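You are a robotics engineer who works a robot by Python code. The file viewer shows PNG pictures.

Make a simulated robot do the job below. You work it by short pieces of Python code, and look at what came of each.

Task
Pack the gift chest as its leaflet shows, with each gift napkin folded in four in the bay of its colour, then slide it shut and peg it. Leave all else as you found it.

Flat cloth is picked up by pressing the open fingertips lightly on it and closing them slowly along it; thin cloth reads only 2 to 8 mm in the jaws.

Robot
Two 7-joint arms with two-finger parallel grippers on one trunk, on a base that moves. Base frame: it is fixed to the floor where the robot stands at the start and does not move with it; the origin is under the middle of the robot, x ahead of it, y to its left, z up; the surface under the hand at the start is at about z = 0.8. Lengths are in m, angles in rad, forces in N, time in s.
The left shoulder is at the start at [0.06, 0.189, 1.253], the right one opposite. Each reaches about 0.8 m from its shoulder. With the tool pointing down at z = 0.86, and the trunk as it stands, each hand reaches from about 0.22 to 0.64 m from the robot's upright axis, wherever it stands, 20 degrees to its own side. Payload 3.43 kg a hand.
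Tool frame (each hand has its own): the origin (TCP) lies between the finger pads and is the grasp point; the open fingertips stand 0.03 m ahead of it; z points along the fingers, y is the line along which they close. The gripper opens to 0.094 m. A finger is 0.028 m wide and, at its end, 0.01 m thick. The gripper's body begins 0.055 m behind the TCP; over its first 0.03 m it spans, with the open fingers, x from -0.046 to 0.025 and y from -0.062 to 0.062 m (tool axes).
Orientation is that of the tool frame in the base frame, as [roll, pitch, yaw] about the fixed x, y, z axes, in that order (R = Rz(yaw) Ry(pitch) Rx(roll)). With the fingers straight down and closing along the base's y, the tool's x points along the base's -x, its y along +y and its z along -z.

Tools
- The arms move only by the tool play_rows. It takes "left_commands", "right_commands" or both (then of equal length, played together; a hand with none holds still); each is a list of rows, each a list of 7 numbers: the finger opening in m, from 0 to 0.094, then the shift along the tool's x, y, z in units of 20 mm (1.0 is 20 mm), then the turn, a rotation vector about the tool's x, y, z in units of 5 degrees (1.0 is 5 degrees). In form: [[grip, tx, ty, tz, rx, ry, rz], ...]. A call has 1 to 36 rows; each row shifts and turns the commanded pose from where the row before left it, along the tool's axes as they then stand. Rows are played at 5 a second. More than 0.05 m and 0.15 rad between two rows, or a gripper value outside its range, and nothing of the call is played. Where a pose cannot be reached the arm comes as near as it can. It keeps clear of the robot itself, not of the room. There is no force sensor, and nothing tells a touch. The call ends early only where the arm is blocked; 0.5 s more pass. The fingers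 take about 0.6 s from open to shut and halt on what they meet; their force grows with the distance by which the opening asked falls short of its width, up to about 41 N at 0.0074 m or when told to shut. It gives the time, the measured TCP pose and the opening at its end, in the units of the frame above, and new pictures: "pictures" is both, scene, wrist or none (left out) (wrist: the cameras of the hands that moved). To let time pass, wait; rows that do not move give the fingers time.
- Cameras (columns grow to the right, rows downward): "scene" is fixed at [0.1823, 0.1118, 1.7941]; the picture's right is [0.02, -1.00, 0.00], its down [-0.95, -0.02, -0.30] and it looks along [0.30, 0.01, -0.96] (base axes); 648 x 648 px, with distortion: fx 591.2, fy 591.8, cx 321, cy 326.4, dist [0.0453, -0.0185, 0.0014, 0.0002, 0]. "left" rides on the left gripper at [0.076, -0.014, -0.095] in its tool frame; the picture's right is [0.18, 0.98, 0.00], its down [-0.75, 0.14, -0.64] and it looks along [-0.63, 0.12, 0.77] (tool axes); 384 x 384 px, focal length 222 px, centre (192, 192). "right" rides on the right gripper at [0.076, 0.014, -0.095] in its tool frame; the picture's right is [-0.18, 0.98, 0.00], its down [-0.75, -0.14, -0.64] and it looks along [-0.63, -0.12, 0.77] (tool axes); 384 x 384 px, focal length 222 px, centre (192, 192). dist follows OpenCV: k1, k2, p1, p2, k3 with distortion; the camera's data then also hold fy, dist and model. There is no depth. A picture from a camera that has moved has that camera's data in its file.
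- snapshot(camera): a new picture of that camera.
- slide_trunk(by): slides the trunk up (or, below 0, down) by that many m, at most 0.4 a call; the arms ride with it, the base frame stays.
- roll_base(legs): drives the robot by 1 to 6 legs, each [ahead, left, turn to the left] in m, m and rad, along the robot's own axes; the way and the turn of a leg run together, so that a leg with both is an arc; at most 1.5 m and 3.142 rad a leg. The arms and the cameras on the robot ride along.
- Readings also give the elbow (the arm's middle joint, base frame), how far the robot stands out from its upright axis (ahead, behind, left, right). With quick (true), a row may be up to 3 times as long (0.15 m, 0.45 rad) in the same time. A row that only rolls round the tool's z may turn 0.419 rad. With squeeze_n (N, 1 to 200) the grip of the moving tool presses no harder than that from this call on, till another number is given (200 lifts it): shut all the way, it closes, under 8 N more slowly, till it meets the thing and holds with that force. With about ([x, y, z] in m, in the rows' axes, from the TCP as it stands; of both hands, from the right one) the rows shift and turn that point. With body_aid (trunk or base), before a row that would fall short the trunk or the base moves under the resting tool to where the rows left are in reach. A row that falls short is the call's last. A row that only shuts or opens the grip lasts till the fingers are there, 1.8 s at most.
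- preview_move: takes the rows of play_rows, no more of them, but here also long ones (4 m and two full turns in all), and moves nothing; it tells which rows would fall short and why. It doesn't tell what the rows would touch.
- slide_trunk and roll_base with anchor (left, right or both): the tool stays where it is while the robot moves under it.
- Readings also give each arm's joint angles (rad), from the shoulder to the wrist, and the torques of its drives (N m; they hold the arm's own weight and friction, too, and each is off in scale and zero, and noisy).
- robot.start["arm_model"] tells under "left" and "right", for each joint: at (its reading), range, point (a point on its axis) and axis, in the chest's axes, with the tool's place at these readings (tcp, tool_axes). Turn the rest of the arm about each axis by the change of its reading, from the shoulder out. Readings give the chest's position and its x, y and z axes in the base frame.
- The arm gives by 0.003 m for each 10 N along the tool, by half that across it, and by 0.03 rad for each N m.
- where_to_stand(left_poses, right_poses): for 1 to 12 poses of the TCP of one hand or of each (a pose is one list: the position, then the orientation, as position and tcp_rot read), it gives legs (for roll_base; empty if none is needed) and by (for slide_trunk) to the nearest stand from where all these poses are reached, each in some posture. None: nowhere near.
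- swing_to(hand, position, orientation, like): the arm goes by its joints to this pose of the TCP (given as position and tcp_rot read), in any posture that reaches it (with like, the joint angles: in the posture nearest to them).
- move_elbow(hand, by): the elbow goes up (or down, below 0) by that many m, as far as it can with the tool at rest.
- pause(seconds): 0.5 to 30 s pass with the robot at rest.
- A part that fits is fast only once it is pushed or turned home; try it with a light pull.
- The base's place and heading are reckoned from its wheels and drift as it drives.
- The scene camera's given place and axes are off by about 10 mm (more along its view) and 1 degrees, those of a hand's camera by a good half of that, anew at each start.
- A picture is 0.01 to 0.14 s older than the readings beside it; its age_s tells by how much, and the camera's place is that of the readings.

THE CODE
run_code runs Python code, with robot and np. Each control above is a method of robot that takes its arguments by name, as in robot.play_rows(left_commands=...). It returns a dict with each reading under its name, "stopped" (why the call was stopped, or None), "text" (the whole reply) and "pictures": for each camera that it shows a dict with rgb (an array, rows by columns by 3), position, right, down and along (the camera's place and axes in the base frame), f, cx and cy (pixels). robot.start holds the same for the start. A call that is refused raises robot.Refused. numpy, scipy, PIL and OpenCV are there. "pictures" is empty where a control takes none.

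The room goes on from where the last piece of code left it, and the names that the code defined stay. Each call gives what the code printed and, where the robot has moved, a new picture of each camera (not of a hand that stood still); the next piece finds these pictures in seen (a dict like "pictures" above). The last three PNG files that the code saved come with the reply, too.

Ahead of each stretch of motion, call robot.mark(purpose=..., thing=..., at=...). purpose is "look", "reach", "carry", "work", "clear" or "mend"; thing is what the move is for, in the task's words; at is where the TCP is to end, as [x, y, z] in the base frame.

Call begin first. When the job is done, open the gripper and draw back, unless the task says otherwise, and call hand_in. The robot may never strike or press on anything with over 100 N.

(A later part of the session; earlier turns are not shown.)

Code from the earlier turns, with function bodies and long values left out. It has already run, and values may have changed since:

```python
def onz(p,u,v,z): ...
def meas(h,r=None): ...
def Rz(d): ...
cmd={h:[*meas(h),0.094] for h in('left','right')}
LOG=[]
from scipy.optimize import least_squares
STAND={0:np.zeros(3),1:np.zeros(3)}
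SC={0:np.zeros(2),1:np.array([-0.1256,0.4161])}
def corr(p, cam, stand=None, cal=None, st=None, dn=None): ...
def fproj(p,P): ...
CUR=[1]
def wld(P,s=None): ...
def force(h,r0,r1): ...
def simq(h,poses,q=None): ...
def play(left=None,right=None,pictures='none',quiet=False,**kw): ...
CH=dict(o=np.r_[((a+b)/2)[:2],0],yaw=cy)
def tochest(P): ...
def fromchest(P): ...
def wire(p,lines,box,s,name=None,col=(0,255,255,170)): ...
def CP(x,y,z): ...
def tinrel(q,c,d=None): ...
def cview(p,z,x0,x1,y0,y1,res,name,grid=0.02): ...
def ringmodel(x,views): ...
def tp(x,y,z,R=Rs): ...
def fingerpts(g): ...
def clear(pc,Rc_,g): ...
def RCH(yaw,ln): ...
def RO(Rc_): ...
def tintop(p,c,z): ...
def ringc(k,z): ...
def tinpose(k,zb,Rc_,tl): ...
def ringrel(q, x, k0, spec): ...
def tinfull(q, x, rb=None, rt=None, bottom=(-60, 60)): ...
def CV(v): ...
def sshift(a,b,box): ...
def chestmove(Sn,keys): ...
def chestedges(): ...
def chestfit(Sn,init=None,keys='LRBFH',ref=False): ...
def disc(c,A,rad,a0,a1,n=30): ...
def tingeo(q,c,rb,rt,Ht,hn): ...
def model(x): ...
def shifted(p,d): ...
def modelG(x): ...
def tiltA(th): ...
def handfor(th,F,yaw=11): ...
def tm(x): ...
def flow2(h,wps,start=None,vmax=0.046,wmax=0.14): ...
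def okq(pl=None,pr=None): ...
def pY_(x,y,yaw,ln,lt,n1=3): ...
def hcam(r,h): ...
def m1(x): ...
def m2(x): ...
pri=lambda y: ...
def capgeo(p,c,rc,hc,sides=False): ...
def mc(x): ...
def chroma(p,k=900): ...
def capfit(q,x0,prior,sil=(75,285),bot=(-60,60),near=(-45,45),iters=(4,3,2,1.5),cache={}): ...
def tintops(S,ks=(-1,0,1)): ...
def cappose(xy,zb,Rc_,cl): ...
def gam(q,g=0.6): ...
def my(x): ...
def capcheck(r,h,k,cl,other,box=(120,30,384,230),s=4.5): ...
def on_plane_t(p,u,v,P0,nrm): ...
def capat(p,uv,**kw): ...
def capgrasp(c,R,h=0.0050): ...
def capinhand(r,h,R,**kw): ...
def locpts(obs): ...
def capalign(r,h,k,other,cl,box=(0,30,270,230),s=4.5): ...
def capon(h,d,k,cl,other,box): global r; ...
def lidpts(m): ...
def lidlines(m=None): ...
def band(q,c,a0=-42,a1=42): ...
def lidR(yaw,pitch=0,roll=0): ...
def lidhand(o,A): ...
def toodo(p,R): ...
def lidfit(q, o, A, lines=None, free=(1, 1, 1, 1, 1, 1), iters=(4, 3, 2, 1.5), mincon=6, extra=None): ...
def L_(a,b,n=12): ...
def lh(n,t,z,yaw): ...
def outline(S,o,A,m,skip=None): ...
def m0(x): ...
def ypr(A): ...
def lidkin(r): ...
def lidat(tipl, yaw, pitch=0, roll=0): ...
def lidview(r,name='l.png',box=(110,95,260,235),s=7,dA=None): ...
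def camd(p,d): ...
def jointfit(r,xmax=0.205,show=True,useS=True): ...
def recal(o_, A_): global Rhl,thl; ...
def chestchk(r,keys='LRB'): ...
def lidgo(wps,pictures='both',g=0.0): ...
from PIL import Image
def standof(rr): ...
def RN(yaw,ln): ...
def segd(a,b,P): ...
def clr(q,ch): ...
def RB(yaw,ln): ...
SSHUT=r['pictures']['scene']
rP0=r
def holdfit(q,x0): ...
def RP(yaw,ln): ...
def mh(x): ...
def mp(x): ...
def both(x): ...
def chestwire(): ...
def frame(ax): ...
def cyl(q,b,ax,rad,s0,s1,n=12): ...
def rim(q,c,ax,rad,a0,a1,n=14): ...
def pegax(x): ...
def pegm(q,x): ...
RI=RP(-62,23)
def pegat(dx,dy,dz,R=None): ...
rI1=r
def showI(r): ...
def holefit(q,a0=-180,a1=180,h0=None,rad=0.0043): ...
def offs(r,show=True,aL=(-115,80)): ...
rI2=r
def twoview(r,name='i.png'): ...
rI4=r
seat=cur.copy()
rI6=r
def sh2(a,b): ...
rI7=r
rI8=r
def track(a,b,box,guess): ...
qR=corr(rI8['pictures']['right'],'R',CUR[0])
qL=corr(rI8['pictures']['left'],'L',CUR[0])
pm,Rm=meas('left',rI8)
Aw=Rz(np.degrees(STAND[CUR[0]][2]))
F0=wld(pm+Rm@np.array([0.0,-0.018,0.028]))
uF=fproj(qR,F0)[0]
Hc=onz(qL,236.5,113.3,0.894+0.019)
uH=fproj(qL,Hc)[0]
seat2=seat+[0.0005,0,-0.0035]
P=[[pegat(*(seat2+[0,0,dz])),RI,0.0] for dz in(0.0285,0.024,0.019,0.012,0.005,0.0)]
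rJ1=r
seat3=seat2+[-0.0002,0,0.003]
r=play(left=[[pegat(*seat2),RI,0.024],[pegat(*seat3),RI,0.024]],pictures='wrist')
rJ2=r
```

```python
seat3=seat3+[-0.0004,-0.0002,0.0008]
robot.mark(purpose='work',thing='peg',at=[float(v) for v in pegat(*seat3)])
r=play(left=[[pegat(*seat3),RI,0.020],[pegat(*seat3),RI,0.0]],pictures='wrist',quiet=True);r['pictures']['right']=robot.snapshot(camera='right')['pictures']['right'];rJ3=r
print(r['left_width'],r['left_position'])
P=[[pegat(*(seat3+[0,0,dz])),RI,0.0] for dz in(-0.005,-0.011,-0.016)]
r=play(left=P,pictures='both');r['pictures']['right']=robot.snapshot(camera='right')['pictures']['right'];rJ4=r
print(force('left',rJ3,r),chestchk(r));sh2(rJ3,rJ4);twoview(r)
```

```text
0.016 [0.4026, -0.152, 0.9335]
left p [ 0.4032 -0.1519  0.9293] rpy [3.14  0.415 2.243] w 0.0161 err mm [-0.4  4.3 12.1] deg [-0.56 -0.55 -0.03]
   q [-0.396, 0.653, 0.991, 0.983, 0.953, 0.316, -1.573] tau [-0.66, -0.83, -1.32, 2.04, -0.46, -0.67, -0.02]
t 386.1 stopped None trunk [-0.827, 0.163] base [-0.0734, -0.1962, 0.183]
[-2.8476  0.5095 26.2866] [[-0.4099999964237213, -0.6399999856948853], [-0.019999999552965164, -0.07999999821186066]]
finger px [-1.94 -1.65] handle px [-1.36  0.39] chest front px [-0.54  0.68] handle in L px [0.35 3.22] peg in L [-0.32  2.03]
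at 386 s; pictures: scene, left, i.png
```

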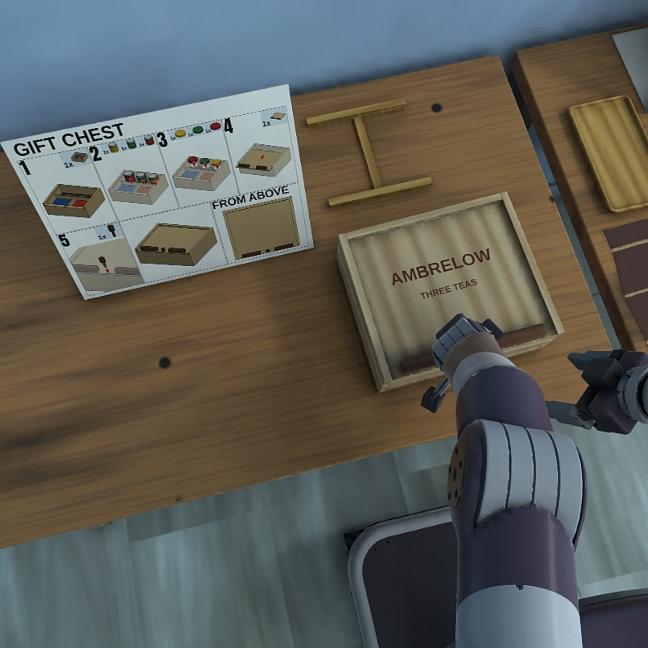

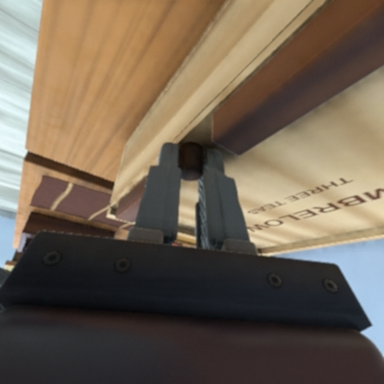

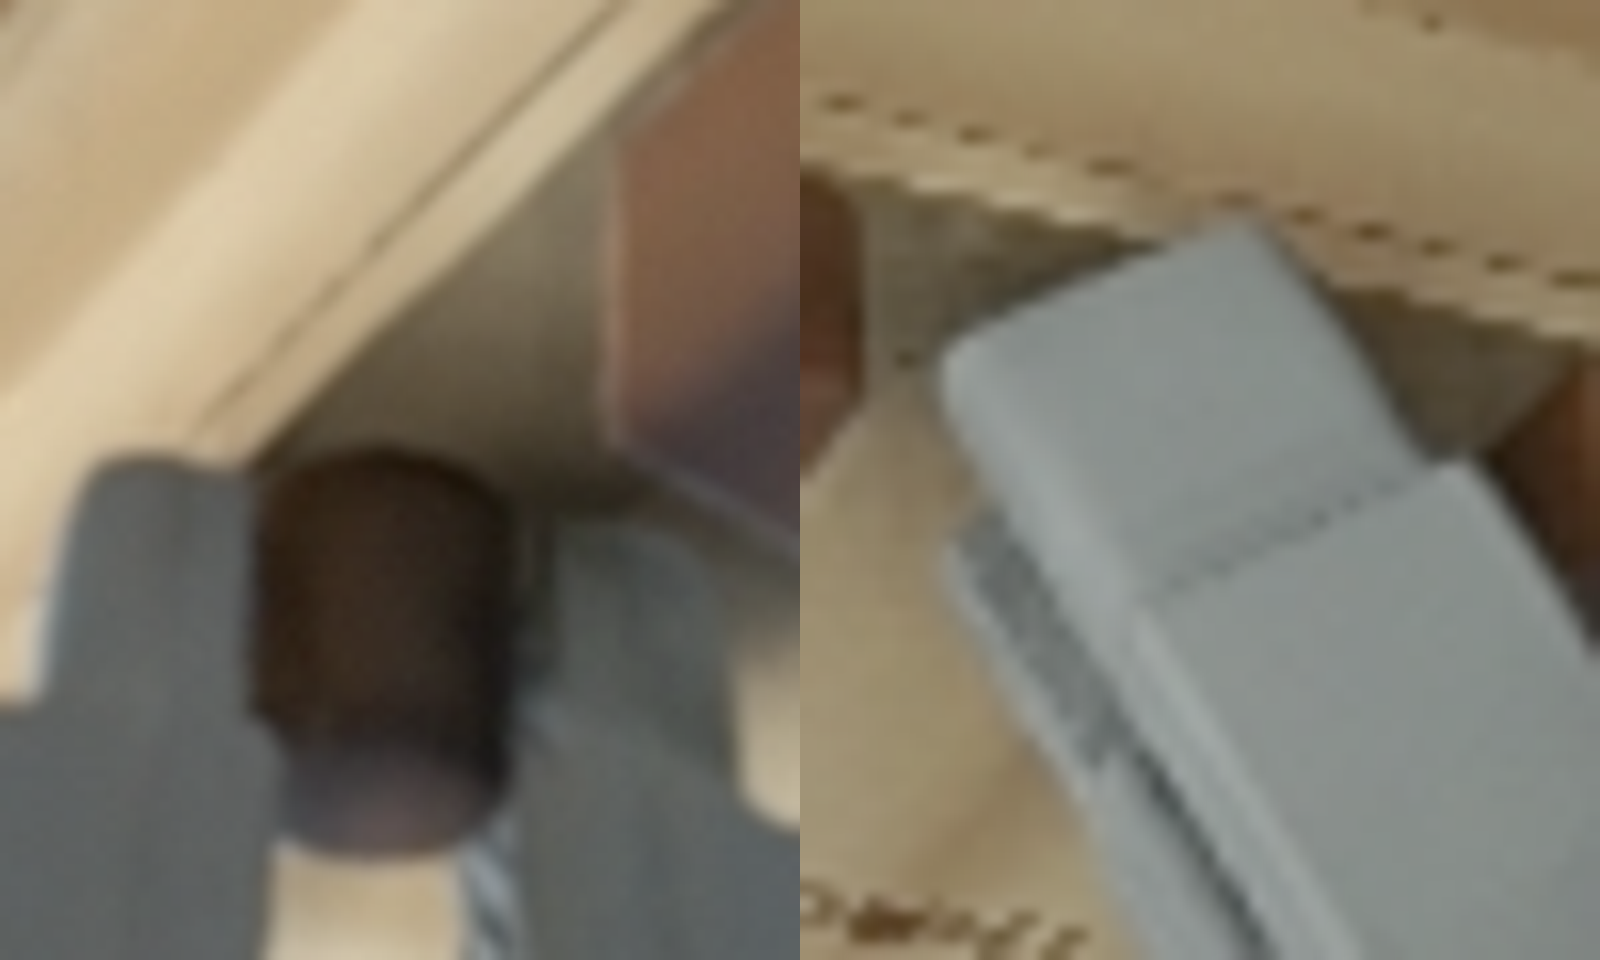

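```python
neu=seat3+[0,0,-0.0035]
robot.mark(purpose='work',thing='peg',at=[float(v) for v in pegat(*(neu+[0,0,0.005]))])
r=play(left=[[pegat(*(neu+[0,0,-0.005])),RI,0.0],[pegat(*neu),RI,0.0]],pictures='wrist',quiet=True);r['pictures']['right']=robot.snapshot(camera='right')['pictures']['right'];rJ5=r
print(force('left',rJ3,r),r['left_width']);sh2(rJ4,rJ5)
r=play(left=[[pegat(*neu),RI,0.0],[pegat(*neu),RI,0.0],[pegat(*(neu+[0,0,0.002])),RI,0.0],[pegat(*(neu+[0,0,0.005])),RI,0.0]],pictures='wrist',squeeze_n=2);r['pictures']['right']=robot.snapshot(camera='right')['pictures']['right'];rJ6=r
print(force('left',rJ3,r),r['left_width']);sh2(rJ5,rJ6);twoview(r)
```

```text
[ 1.7161 -0.7837  0.7757] 0.016
finger px [ 1.61 -0.3 ] handle px [ 1.83 -0.3 ] chest front px [ 0.81 -0.72] handle in L px [-0.23 -0.09] peg in L [0.07 0.  ]
left p [ 0.4028 -0.1541  0.9334] rpy [-3.138  0.403  2.247] w 0.0172 err mm [-0.8  2.1 -1.3] deg [-0.19  0.09  0.09]
   q [-0.403, 0.634, 0.976, 1.021, 0.927, 0.316, -1.541] tau [-0.41, -12.72, -9.93, -2.86, 0.18, -0.08, -0.02]
t 388.0 stopped None trunk [-0.827, 0.163] base [-0.0734, -0.1962, 0.183]
[ 0.6341 -1.0173 -1.3282] 0.0172
finger px [-0.35  2.15] handle px [-0.4  -0.35] chest front px [-0.29  0.03] handle in L px [ 0.44 -6.06] peg in L [0.16 0.02]
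at 388 s; pictures: scene, left, i.png
```

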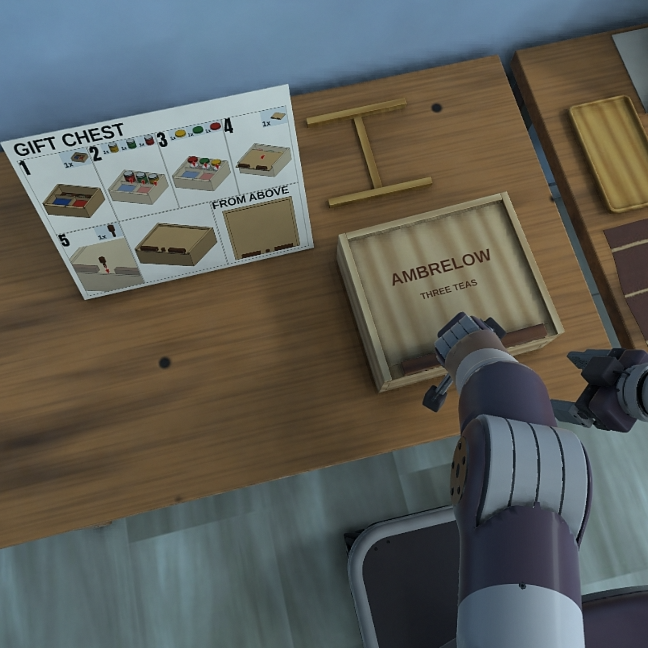

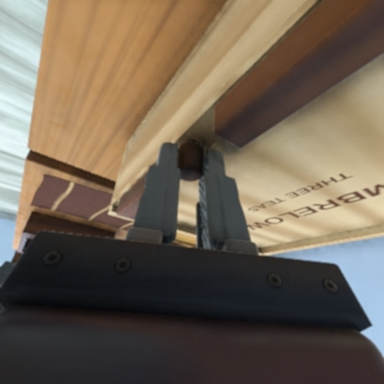

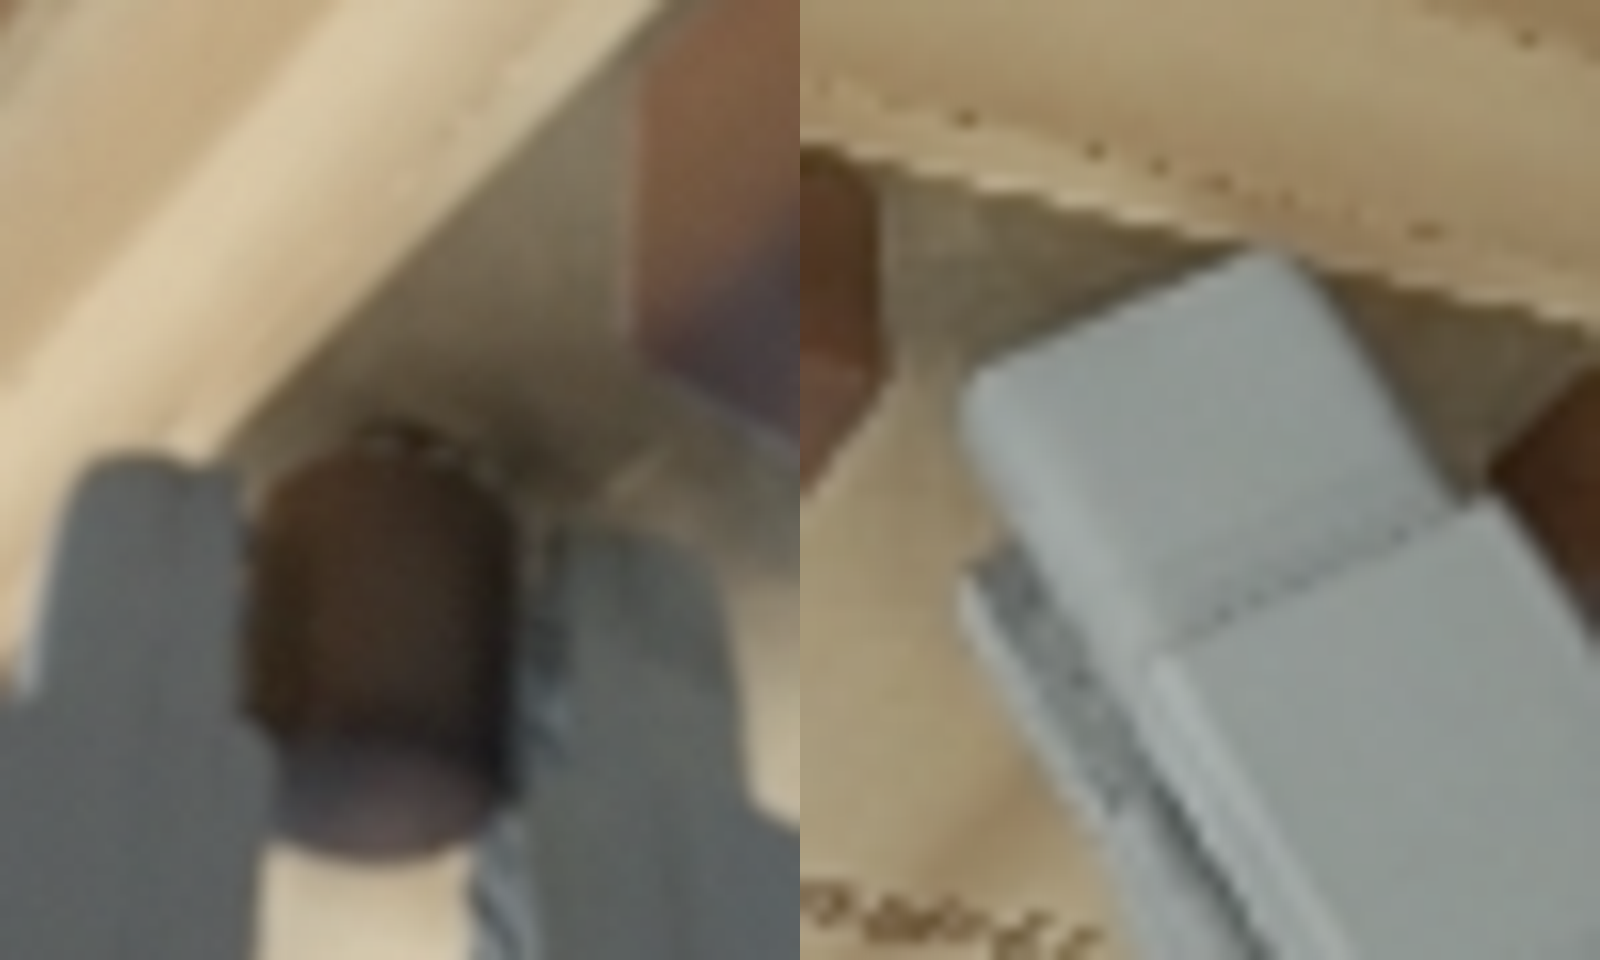

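```python
im=gam(rP0['pictures']['right'],0.7)['rgb']
Image.fromarray(im[20:180,160:280][::-1,::-1]).resize((900,1200),Image.LANCZOS).save('a.png')
im=SSHUT['rgb']
Image.fromarray(im[100:300,60:320]).resize((1560,1200),Image.LANCZOS).save('b.png')
im=gam(rP0['pictures']['right'],0.7)['rgb']
Image.fromarray(im[20:110,70:180][::-1,::-1]).resize((1320,1080),Image.LANCZOS).save('c.png')
```

```text
at 388 s; pictures: a.png, b.png, c.png
```

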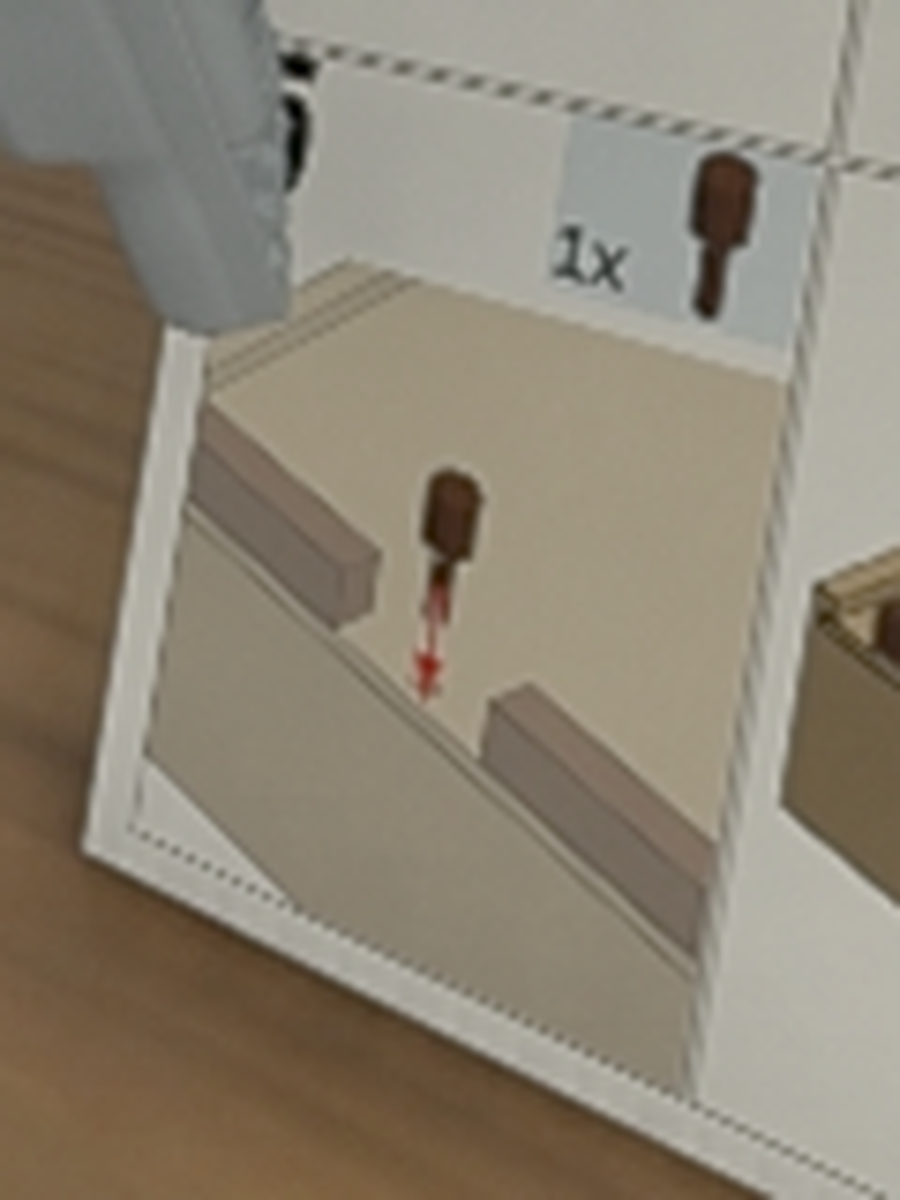

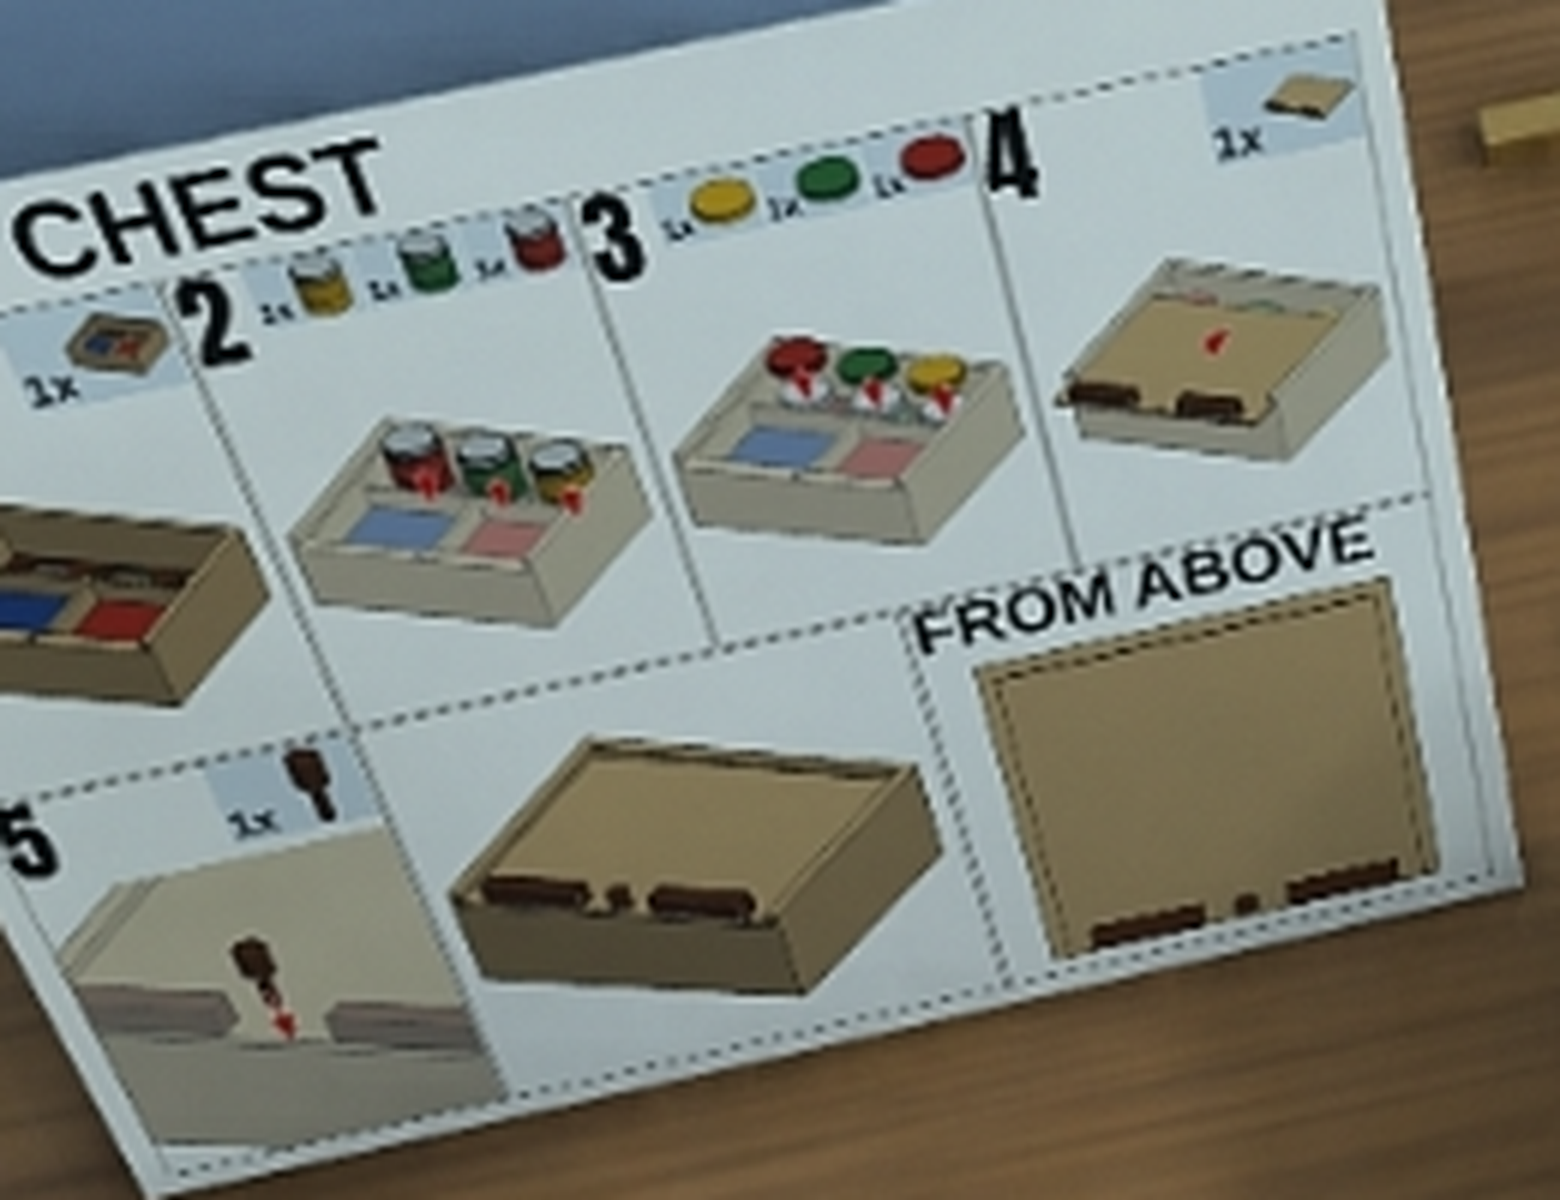

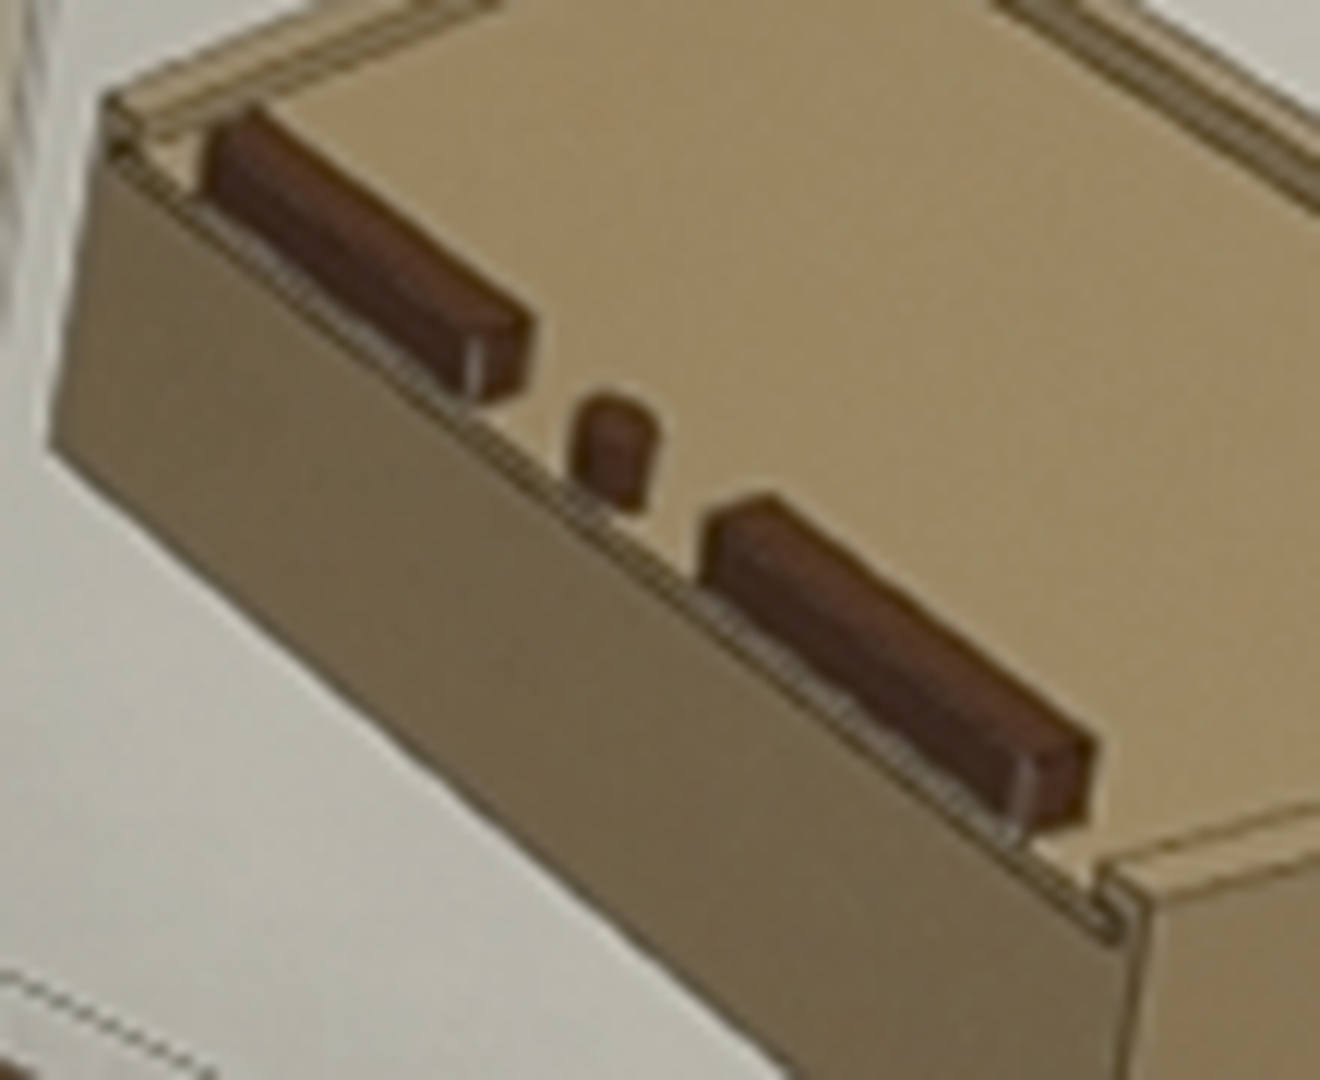

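```python
for i,rr in enumerate(LOG):
    if 'clock' not in rr: continue
    s=standof(rr);out=[]
    for h in('left','right'):
        w=rr[h+'_width']
        if 0.035<w<0.062:
            st=STAND[s];c=np.r_[SC[s],0];p=Rz(np.degrees(st[2]))@(np.array(rr[h+'_position'])-c)+c+np.r_[st[:2],0];pc=tochest(p)
            if 0.12<pc[0]<0.26 and abs(pc[1])<0.14 and pc[2]<0.94: out.append((h,pc.round(4).tolist(),w,np.round(rr[h+'_joint torques'][1:4],1).tolist()))
    if out: print(i,rr['clock'],s,list(rr['pictures']),out)
```

```text
at 388 s; pictures: none, as the robot has not moved
```

```python
for i,rr in enumerate(LOG):
    if 'clock' not in rr or rr['clock']<200 or rr['clock']>330: continue
    s=standof(rr);out=[]
    for h in('left','right'):
        w=rr[h+'_width']
        st=STAND[s];c=np.r_[SC[s],0];p=Rz(np.degrees(st[2]))@(np.array(rr[h+'_position'])-c)+c+np.r_[st[:2],0];pc=tochest(p)
        if 0.08<pc[0]<0.30 and abs(pc[1])<0.16 and pc[2]<0.97: out.append((h[0],pc.round(4).tolist(),w,np.round(rr[h+'_joint torques'][1:4],1).tolist()))
    if out: print(i,rr['clock'],s,[k[0] for k in rr['pictures']],out)
```

```text
56 214.0 4 ['r'] [('r', [0.1074, -0.0243, 0.8811], 0.0002, [-9.6, -6.7, -2.7])]
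58 220.3 4 ['s', 'r', 'l'] [('l', [0.1841, 0.084, 0.9297], 0.0626, [-15.2, -9.9, -2.7])]
59 222.5 4 ['s', 'r', 'l'] [('l', [0.1836, 0.0859, 0.8853], 0.0626, [-14.5, -9.7, -2.1])]
60 224.0 4 ['r', 'l'] [('l', [0.1828, 0.0856, 0.8821], 0.0626, [-13.9, -8.8, -2.4])]
61 229.5 4 ['s', 'r', 'l'] [('r', [0.1822, -0.0043, 0.9295], 0.0627, [-10.5, -10.7, -5.2])]
62 232.4 4 ['s', 'r', 'l'] [('r', [0.1807, -0.001, 0.8923], 0.0623, [-3.3, -1.8, 0.0])]
63 235.5 4 ['s', 'r'] [('r', [0.1901, 0.0001, 0.9131], 0.0623, [-12.8, -9.7, -4.3])]
64 237.5 4 ['r'] [('r', [0.1972, 0.0031, 0.9005], 0.0623, [-11.9, -8.1, -2.8])]
65 238.5 4 ['s', 'r'] [('r', [0.2, 0.0032, 0.8856], 0.0623, [-13.0, -9.5, -3.6])]
67 248.4 4 ['s', 'l'] [('l', [0.2023, -0.0836, 0.9239], 0.0626, [-17.4, -11.4, -4.1])]
68 249.8 4 ['l'] [('l', [0.201, -0.0881, 0.9058], 0.0626, [-18.3, -10.9, -3.6])]
69 251.1 4 ['s', 'l'] [('l', [0.202, -0.0872, 0.8815], 0.0626, [-18.4, -11.1, -3.9])]
73 265.2 4 ['s', 'l'] [('l', [0.2007, -0.0924, 0.9429], 0.0633, [-17.8, -11.1, -3.8])]
74 267.3 4 ['l'] [('l', [0.2003, -0.0872, 0.909], 0.0633, [-17.0, -10.7, -3.8])]
75 268.8 4 ['l'] [('l', [0.2008, -0.0876, 0.8982], 0.0633, [-17.7, -10.6, -3.5])]
76 270.2 4 ['l'] [('l', [0.2016, -0.0881, 0.8966], 0.0633, [-6.4, -4.1, -0.3])]
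77 272.4 4 ['l'] [('l', [0.2014, -0.0872, 0.9003], 0.0633, [-17.2, -10.8, -3.6])]
85 302.9 6 ['r'] [('r', [0.2005, 0.0868, 0.9137], 0.0637, [-12.2, -9.4, -4.4])]
86 304.1 6 ['r'] [('r', [0.1998, 0.0863, 0.9007], 0.0637, [-11.8, -9.7, -4.2])]
87 314.6 6 ['s', 'r', 'l'] [('l', [0.195, -0.0004, 0.9154], 0.0638, [-13.2, -9.4, -2.3])]
88 316.2 6 ['l'] [('l', [0.1957, -0.0004, 0.9014], 0.0638, [-13.8, -9.0, -2.0])]
at 388 s; pictures: none, as the robot has not moved
```

```python
M=Image.new('RGB',(1536,1536))
for j,i in enumerate([74,75,76,77]):
    M.paste(Image.fromarray(gam(LOG[i]['pictures']['left'],0.7)['rgb'][20:276,64:320]).resize((768,768),Image.BICUBIC),(768*(j%2),768*(j//2)))
M.save('m.png')
for i in range(84,92):
    rr=LOG[i];print(i,rr['clock'],list(rr['pictures']),rr['left_position'],rr['left_width'],rr['right_position'],rr['right_width'])
```

```text
84 300.7 ['scene'] [0.4727, 0.2792, 1.0001] 0.0638 [0.5236, -0.0114, 1.0195] 0.0637
85 302.9 ['right'] [0.4745, 0.2773, 1.0] 0.0638 [0.5636, -0.0108, 0.9137] 0.0637
86 304.1 ['right'] [0.4746, 0.2773, 1.0] 0.0638 [0.563, -0.0114, 0.9007] 0.0637
87 314.6 ['scene', 'right', 'left'] [0.5814, -0.0963, 0.9154] 0.0638 [0.6977, -0.3217, 1.0293] 0.0495
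88 316.2 ['left'] [0.582, -0.0961, 0.9014] 0.0638 [0.6979, -0.3214, 1.0293] 0.0495
89 325.3 ['scene', 'right', 'left'] [0.4941, 0.1894, 1.0218] 0.0851 [0.7918, -0.1335, 0.9086] 0.0456
90 326.6 ['right'] [0.4938, 0.1895, 1.0219] 0.0851 [0.7948, -0.1324, 0.8529] 0.0456
91 328.3 ['scene', 'right'] [0.4937, 0.1895, 1.0217] 0.0851 [0.7951, -0.1332, 0.8517] 0.0195
at 388 s; pictures: m.png
```

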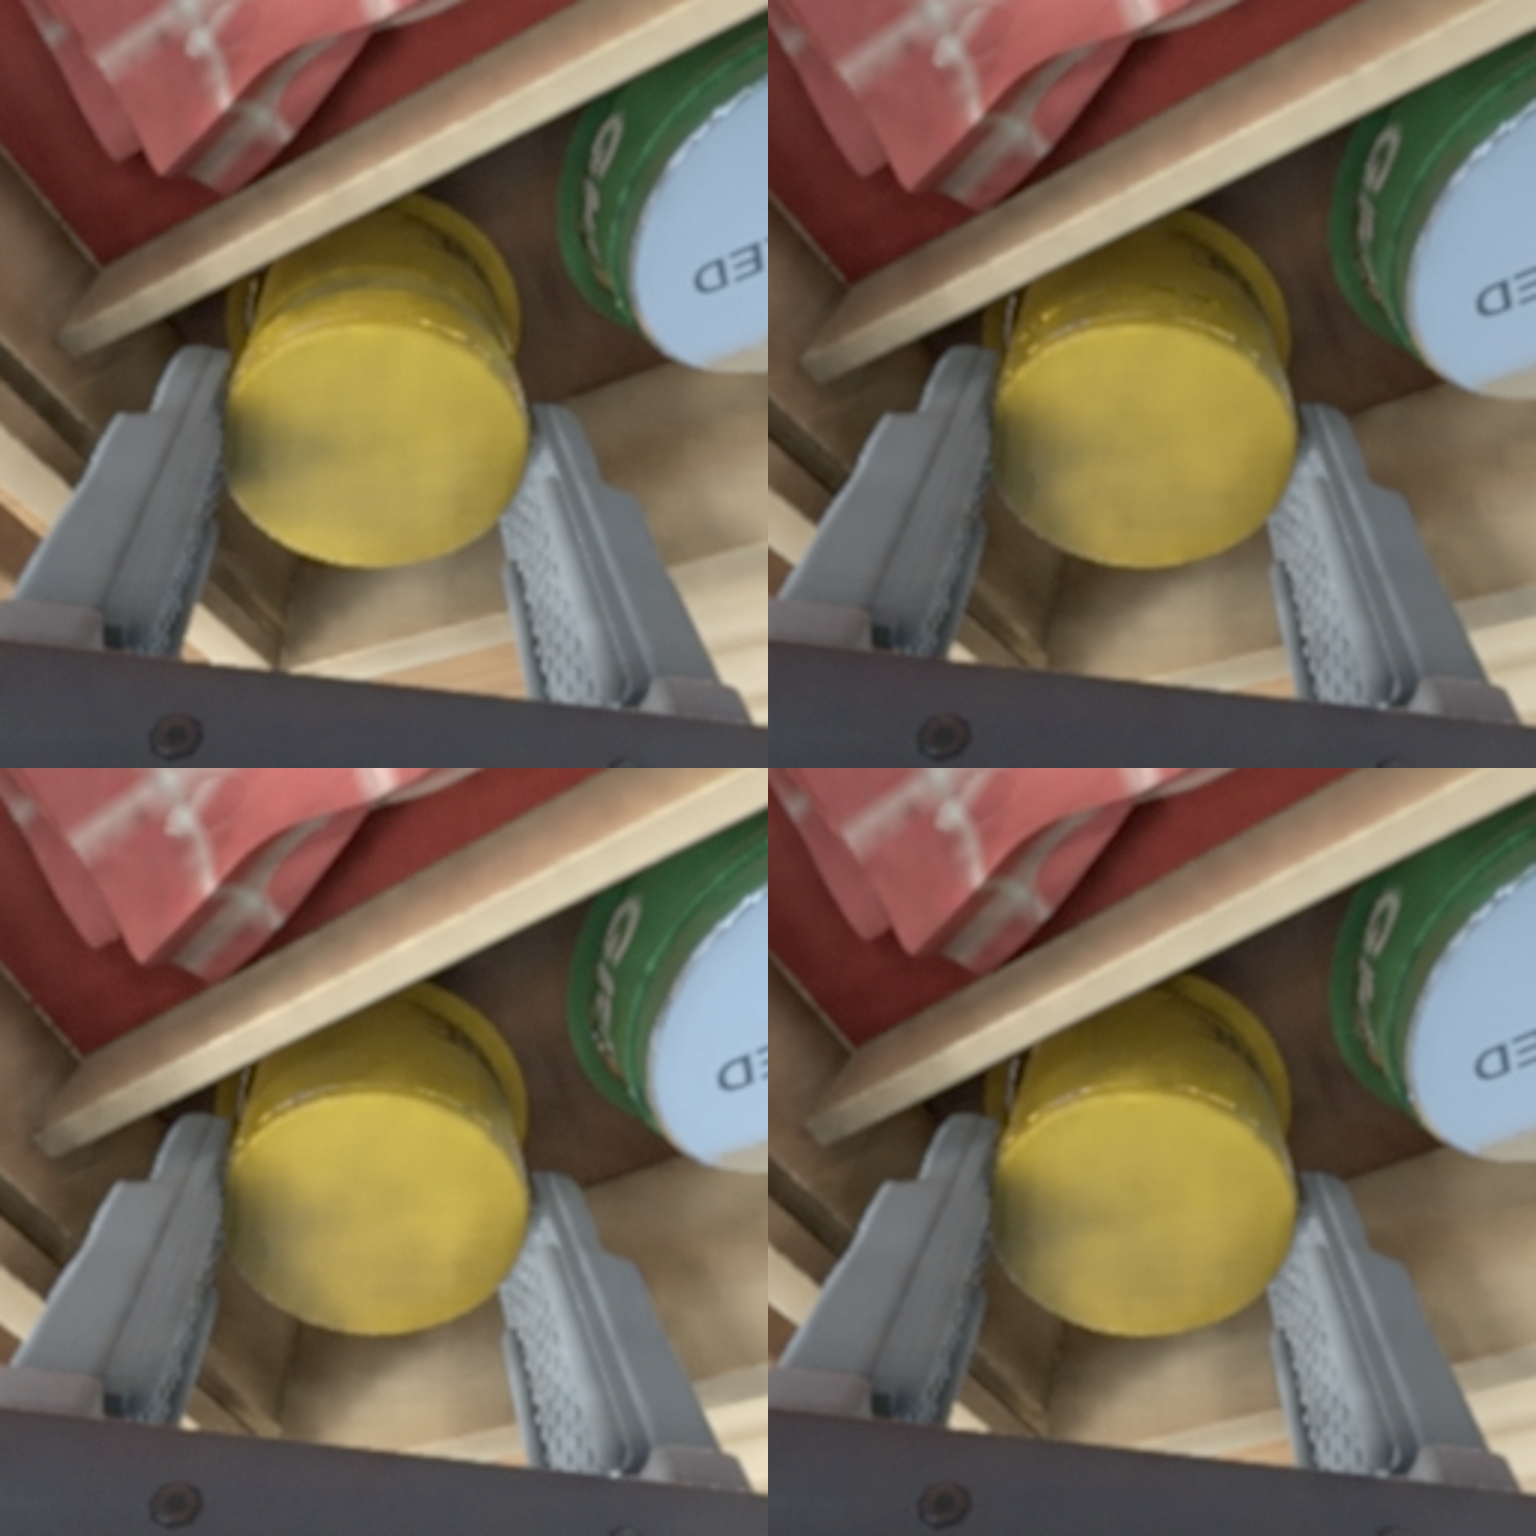

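```python
sp=neu+[0.0007,0.0003,-0.0012]
robot.mark(purpose='work',thing='peg',at=[float(v) for v in pegat(*sp)])
r=play(left=[[pegat(*(sp+[0,0,0.002])),RI,0.0],[pegat(*sp),RI,0.0]],pictures='wrist',quiet=True);r['pictures']['right']=robot.snapshot(camera='right')['pictures']['right'];rJ7=r
sh2(rJ5,rJ7);print(force('left',rJ5,r))
RH=RO(RCH(-90,23));RBr=RO(RCH(40,20))
def hnd(dx,dz): return CP(0.0107+dx,0.054,0.9028+dz)-0.03*RH[:,2]
def brace(dz): return CP(0.09,-0.1425,0.9053+dz)-RBr@np.array([0.014,0,0.03])
p0=pegat(*sp)
PL=[[p0,RI,0.032]]+flow2('left',[(p0+[0,0,0.024],RI,0.038,2),(hnd(0,0.024),RH,0.042,4),(hnd(0,0),RH,0.034,2)],start=[p0,RI,0.032])
PR=[cmd['right']]+flow2('right',[(CP(-0.02,-0.15,0.995),RBr,0.03,3),(brace(0.03),RBr,0.0,3),(brace(0.004),RBr,0.0,2)])
print(len(PL),len(PR),okq(PL,PR));print(np.round(simq('right',PR),2));print(np.round(simq('left',PL)[-1],2))
twoview(r)
```

```text
finger px [-0.6  -0.75] handle px [-0.32 -0.35] chest front px [-0.33 -0.06] handle in L px [ 0.25 -0.25] peg in L [0.21 0.11]
[ 0.704  -0.9902  0.0287]
9 10 (True, 'every row is in reach')
[[ 0.    0.1   1.02  1.83 -1.08 -0.3   0.43  0.  ]
 [ 0.1   0.28  0.82  1.84 -1.3  -0.29  0.53  0.  ]
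 [ 0.15  0.42  0.66  1.81 -1.58 -0.28  0.74  0.  ]
 [ 0.17  0.56  0.51  1.77 -1.86 -0.29  0.98  0.  ]
 [ 0.15  0.67  0.41  1.69 -2.06 -0.31  1.2   0.  ]
 [ 0.13  0.8   0.32  1.57 -2.26 -0.35  1.44  0.  ]
 [ 0.1   0.9   0.26  1.46 -2.39 -0.39  1.61  0.  ]
 [ 0.09  0.96  0.22  1.4  -2.43 -0.41  1.66  0.  ]
 [ 0.09  0.99  0.23  1.38 -2.41 -0.39  1.63  0.  ]
 [ 0.09  1.02  0.24  1.36 -2.38 -0.38  1.6   0.  ]]
[-0.22  0.66  0.99  0.94  0.77  0.57 -1.96  0.  ]
at 389 s; pictures: scene, left, i.png
```

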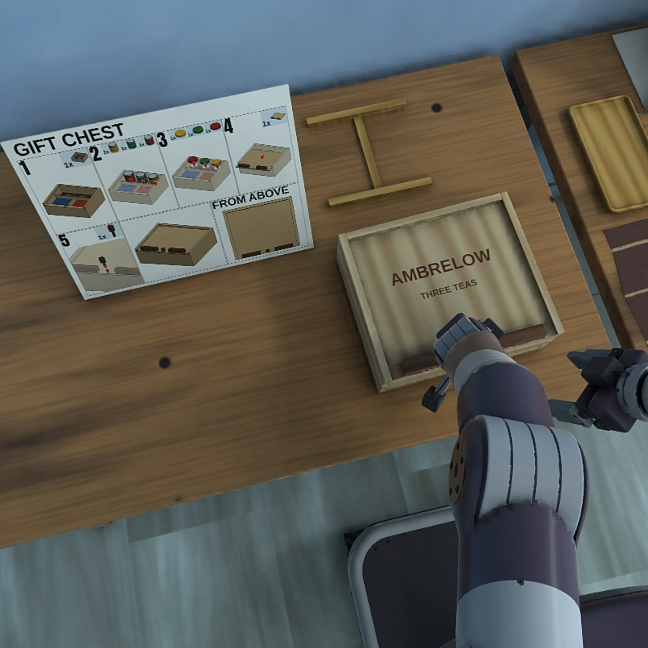

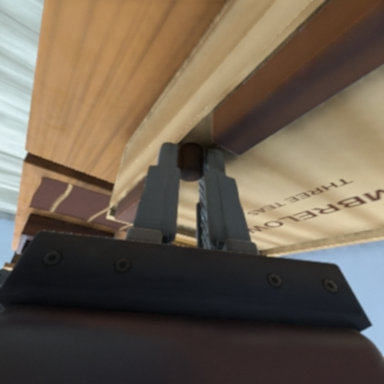

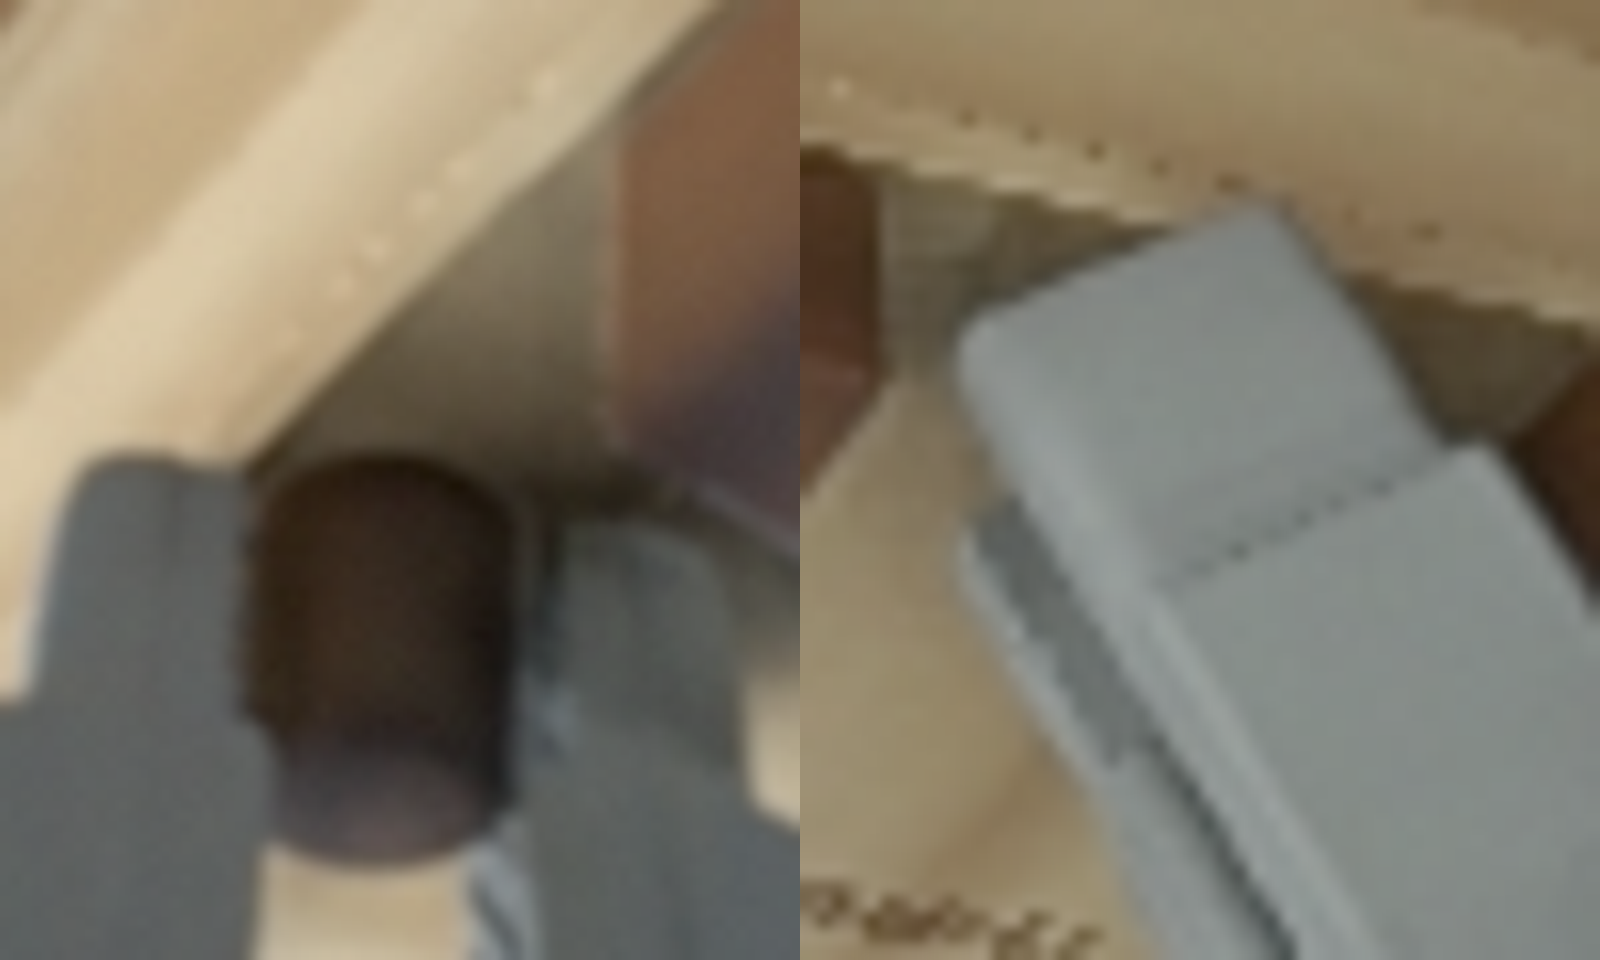

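```python
robot.mark(purpose='reach',thing='lid of the gift chest',at=[float(v) for v in hnd(0,0)])
r=play(left=PL,right=PR,pictures='both',squeeze_n=200);rK0=r
print(chestchk(r))
def cw2(): return chestwire()+[fromchest(np.array([(0.1,-0.1482,0.9053),(0,-0.1482,0.9053),(0,-0.1362,0.9053),(0.1,-0.1362,0.9053)]))]
wire(gam(corr(r['pictures']['left'],'L',CUR[0]),0.7),cw2(),(110,40,290,220),6,'l.png')
wire(gam(corr(r['pictures']['right'],'R',CUR[0]),0.7),cw2(),(0,0,384,260),4,'r.png')
```

```text
left p [ 0.3913 -0.0892  0.9297] rpy [-3.141  0.405  1.81 ] w 0.0335 err mm [ 0.4  3.8 -0.7] deg [-0.21 -0.02 -0.15]
   q [-0.206, 0.667, 0.963, 0.981, 0.791, 0.565, -1.997] tau [-0.74, -13.54, -9.39, -2.41, 0.27, 0.03, 0.0]
right p [ 0.5186 -0.2723  0.9407] rpy [-3.138  0.347 -2.198] w 0.0 err mm [-0.9  1.5 -1.6] deg [-0.21 -0.09  0.15]
   q [0.087, 1.115, 0.031, 1.501, -2.337, -0.356, 1.555] tau [-0.86, -12.92, -10.16, -4.97, -0.01, -0.04, -0.07]
t 391.5 stopped None trunk [-0.827, 0.163] base [-0.0733, -0.1962, 0.183]
[[-0.3700000047683716, -0.5600000023841858], [0.009999999776482582, -0.019999999552965164]]
at 392 s; pictures: scene, right, left, l.png, r.png
```

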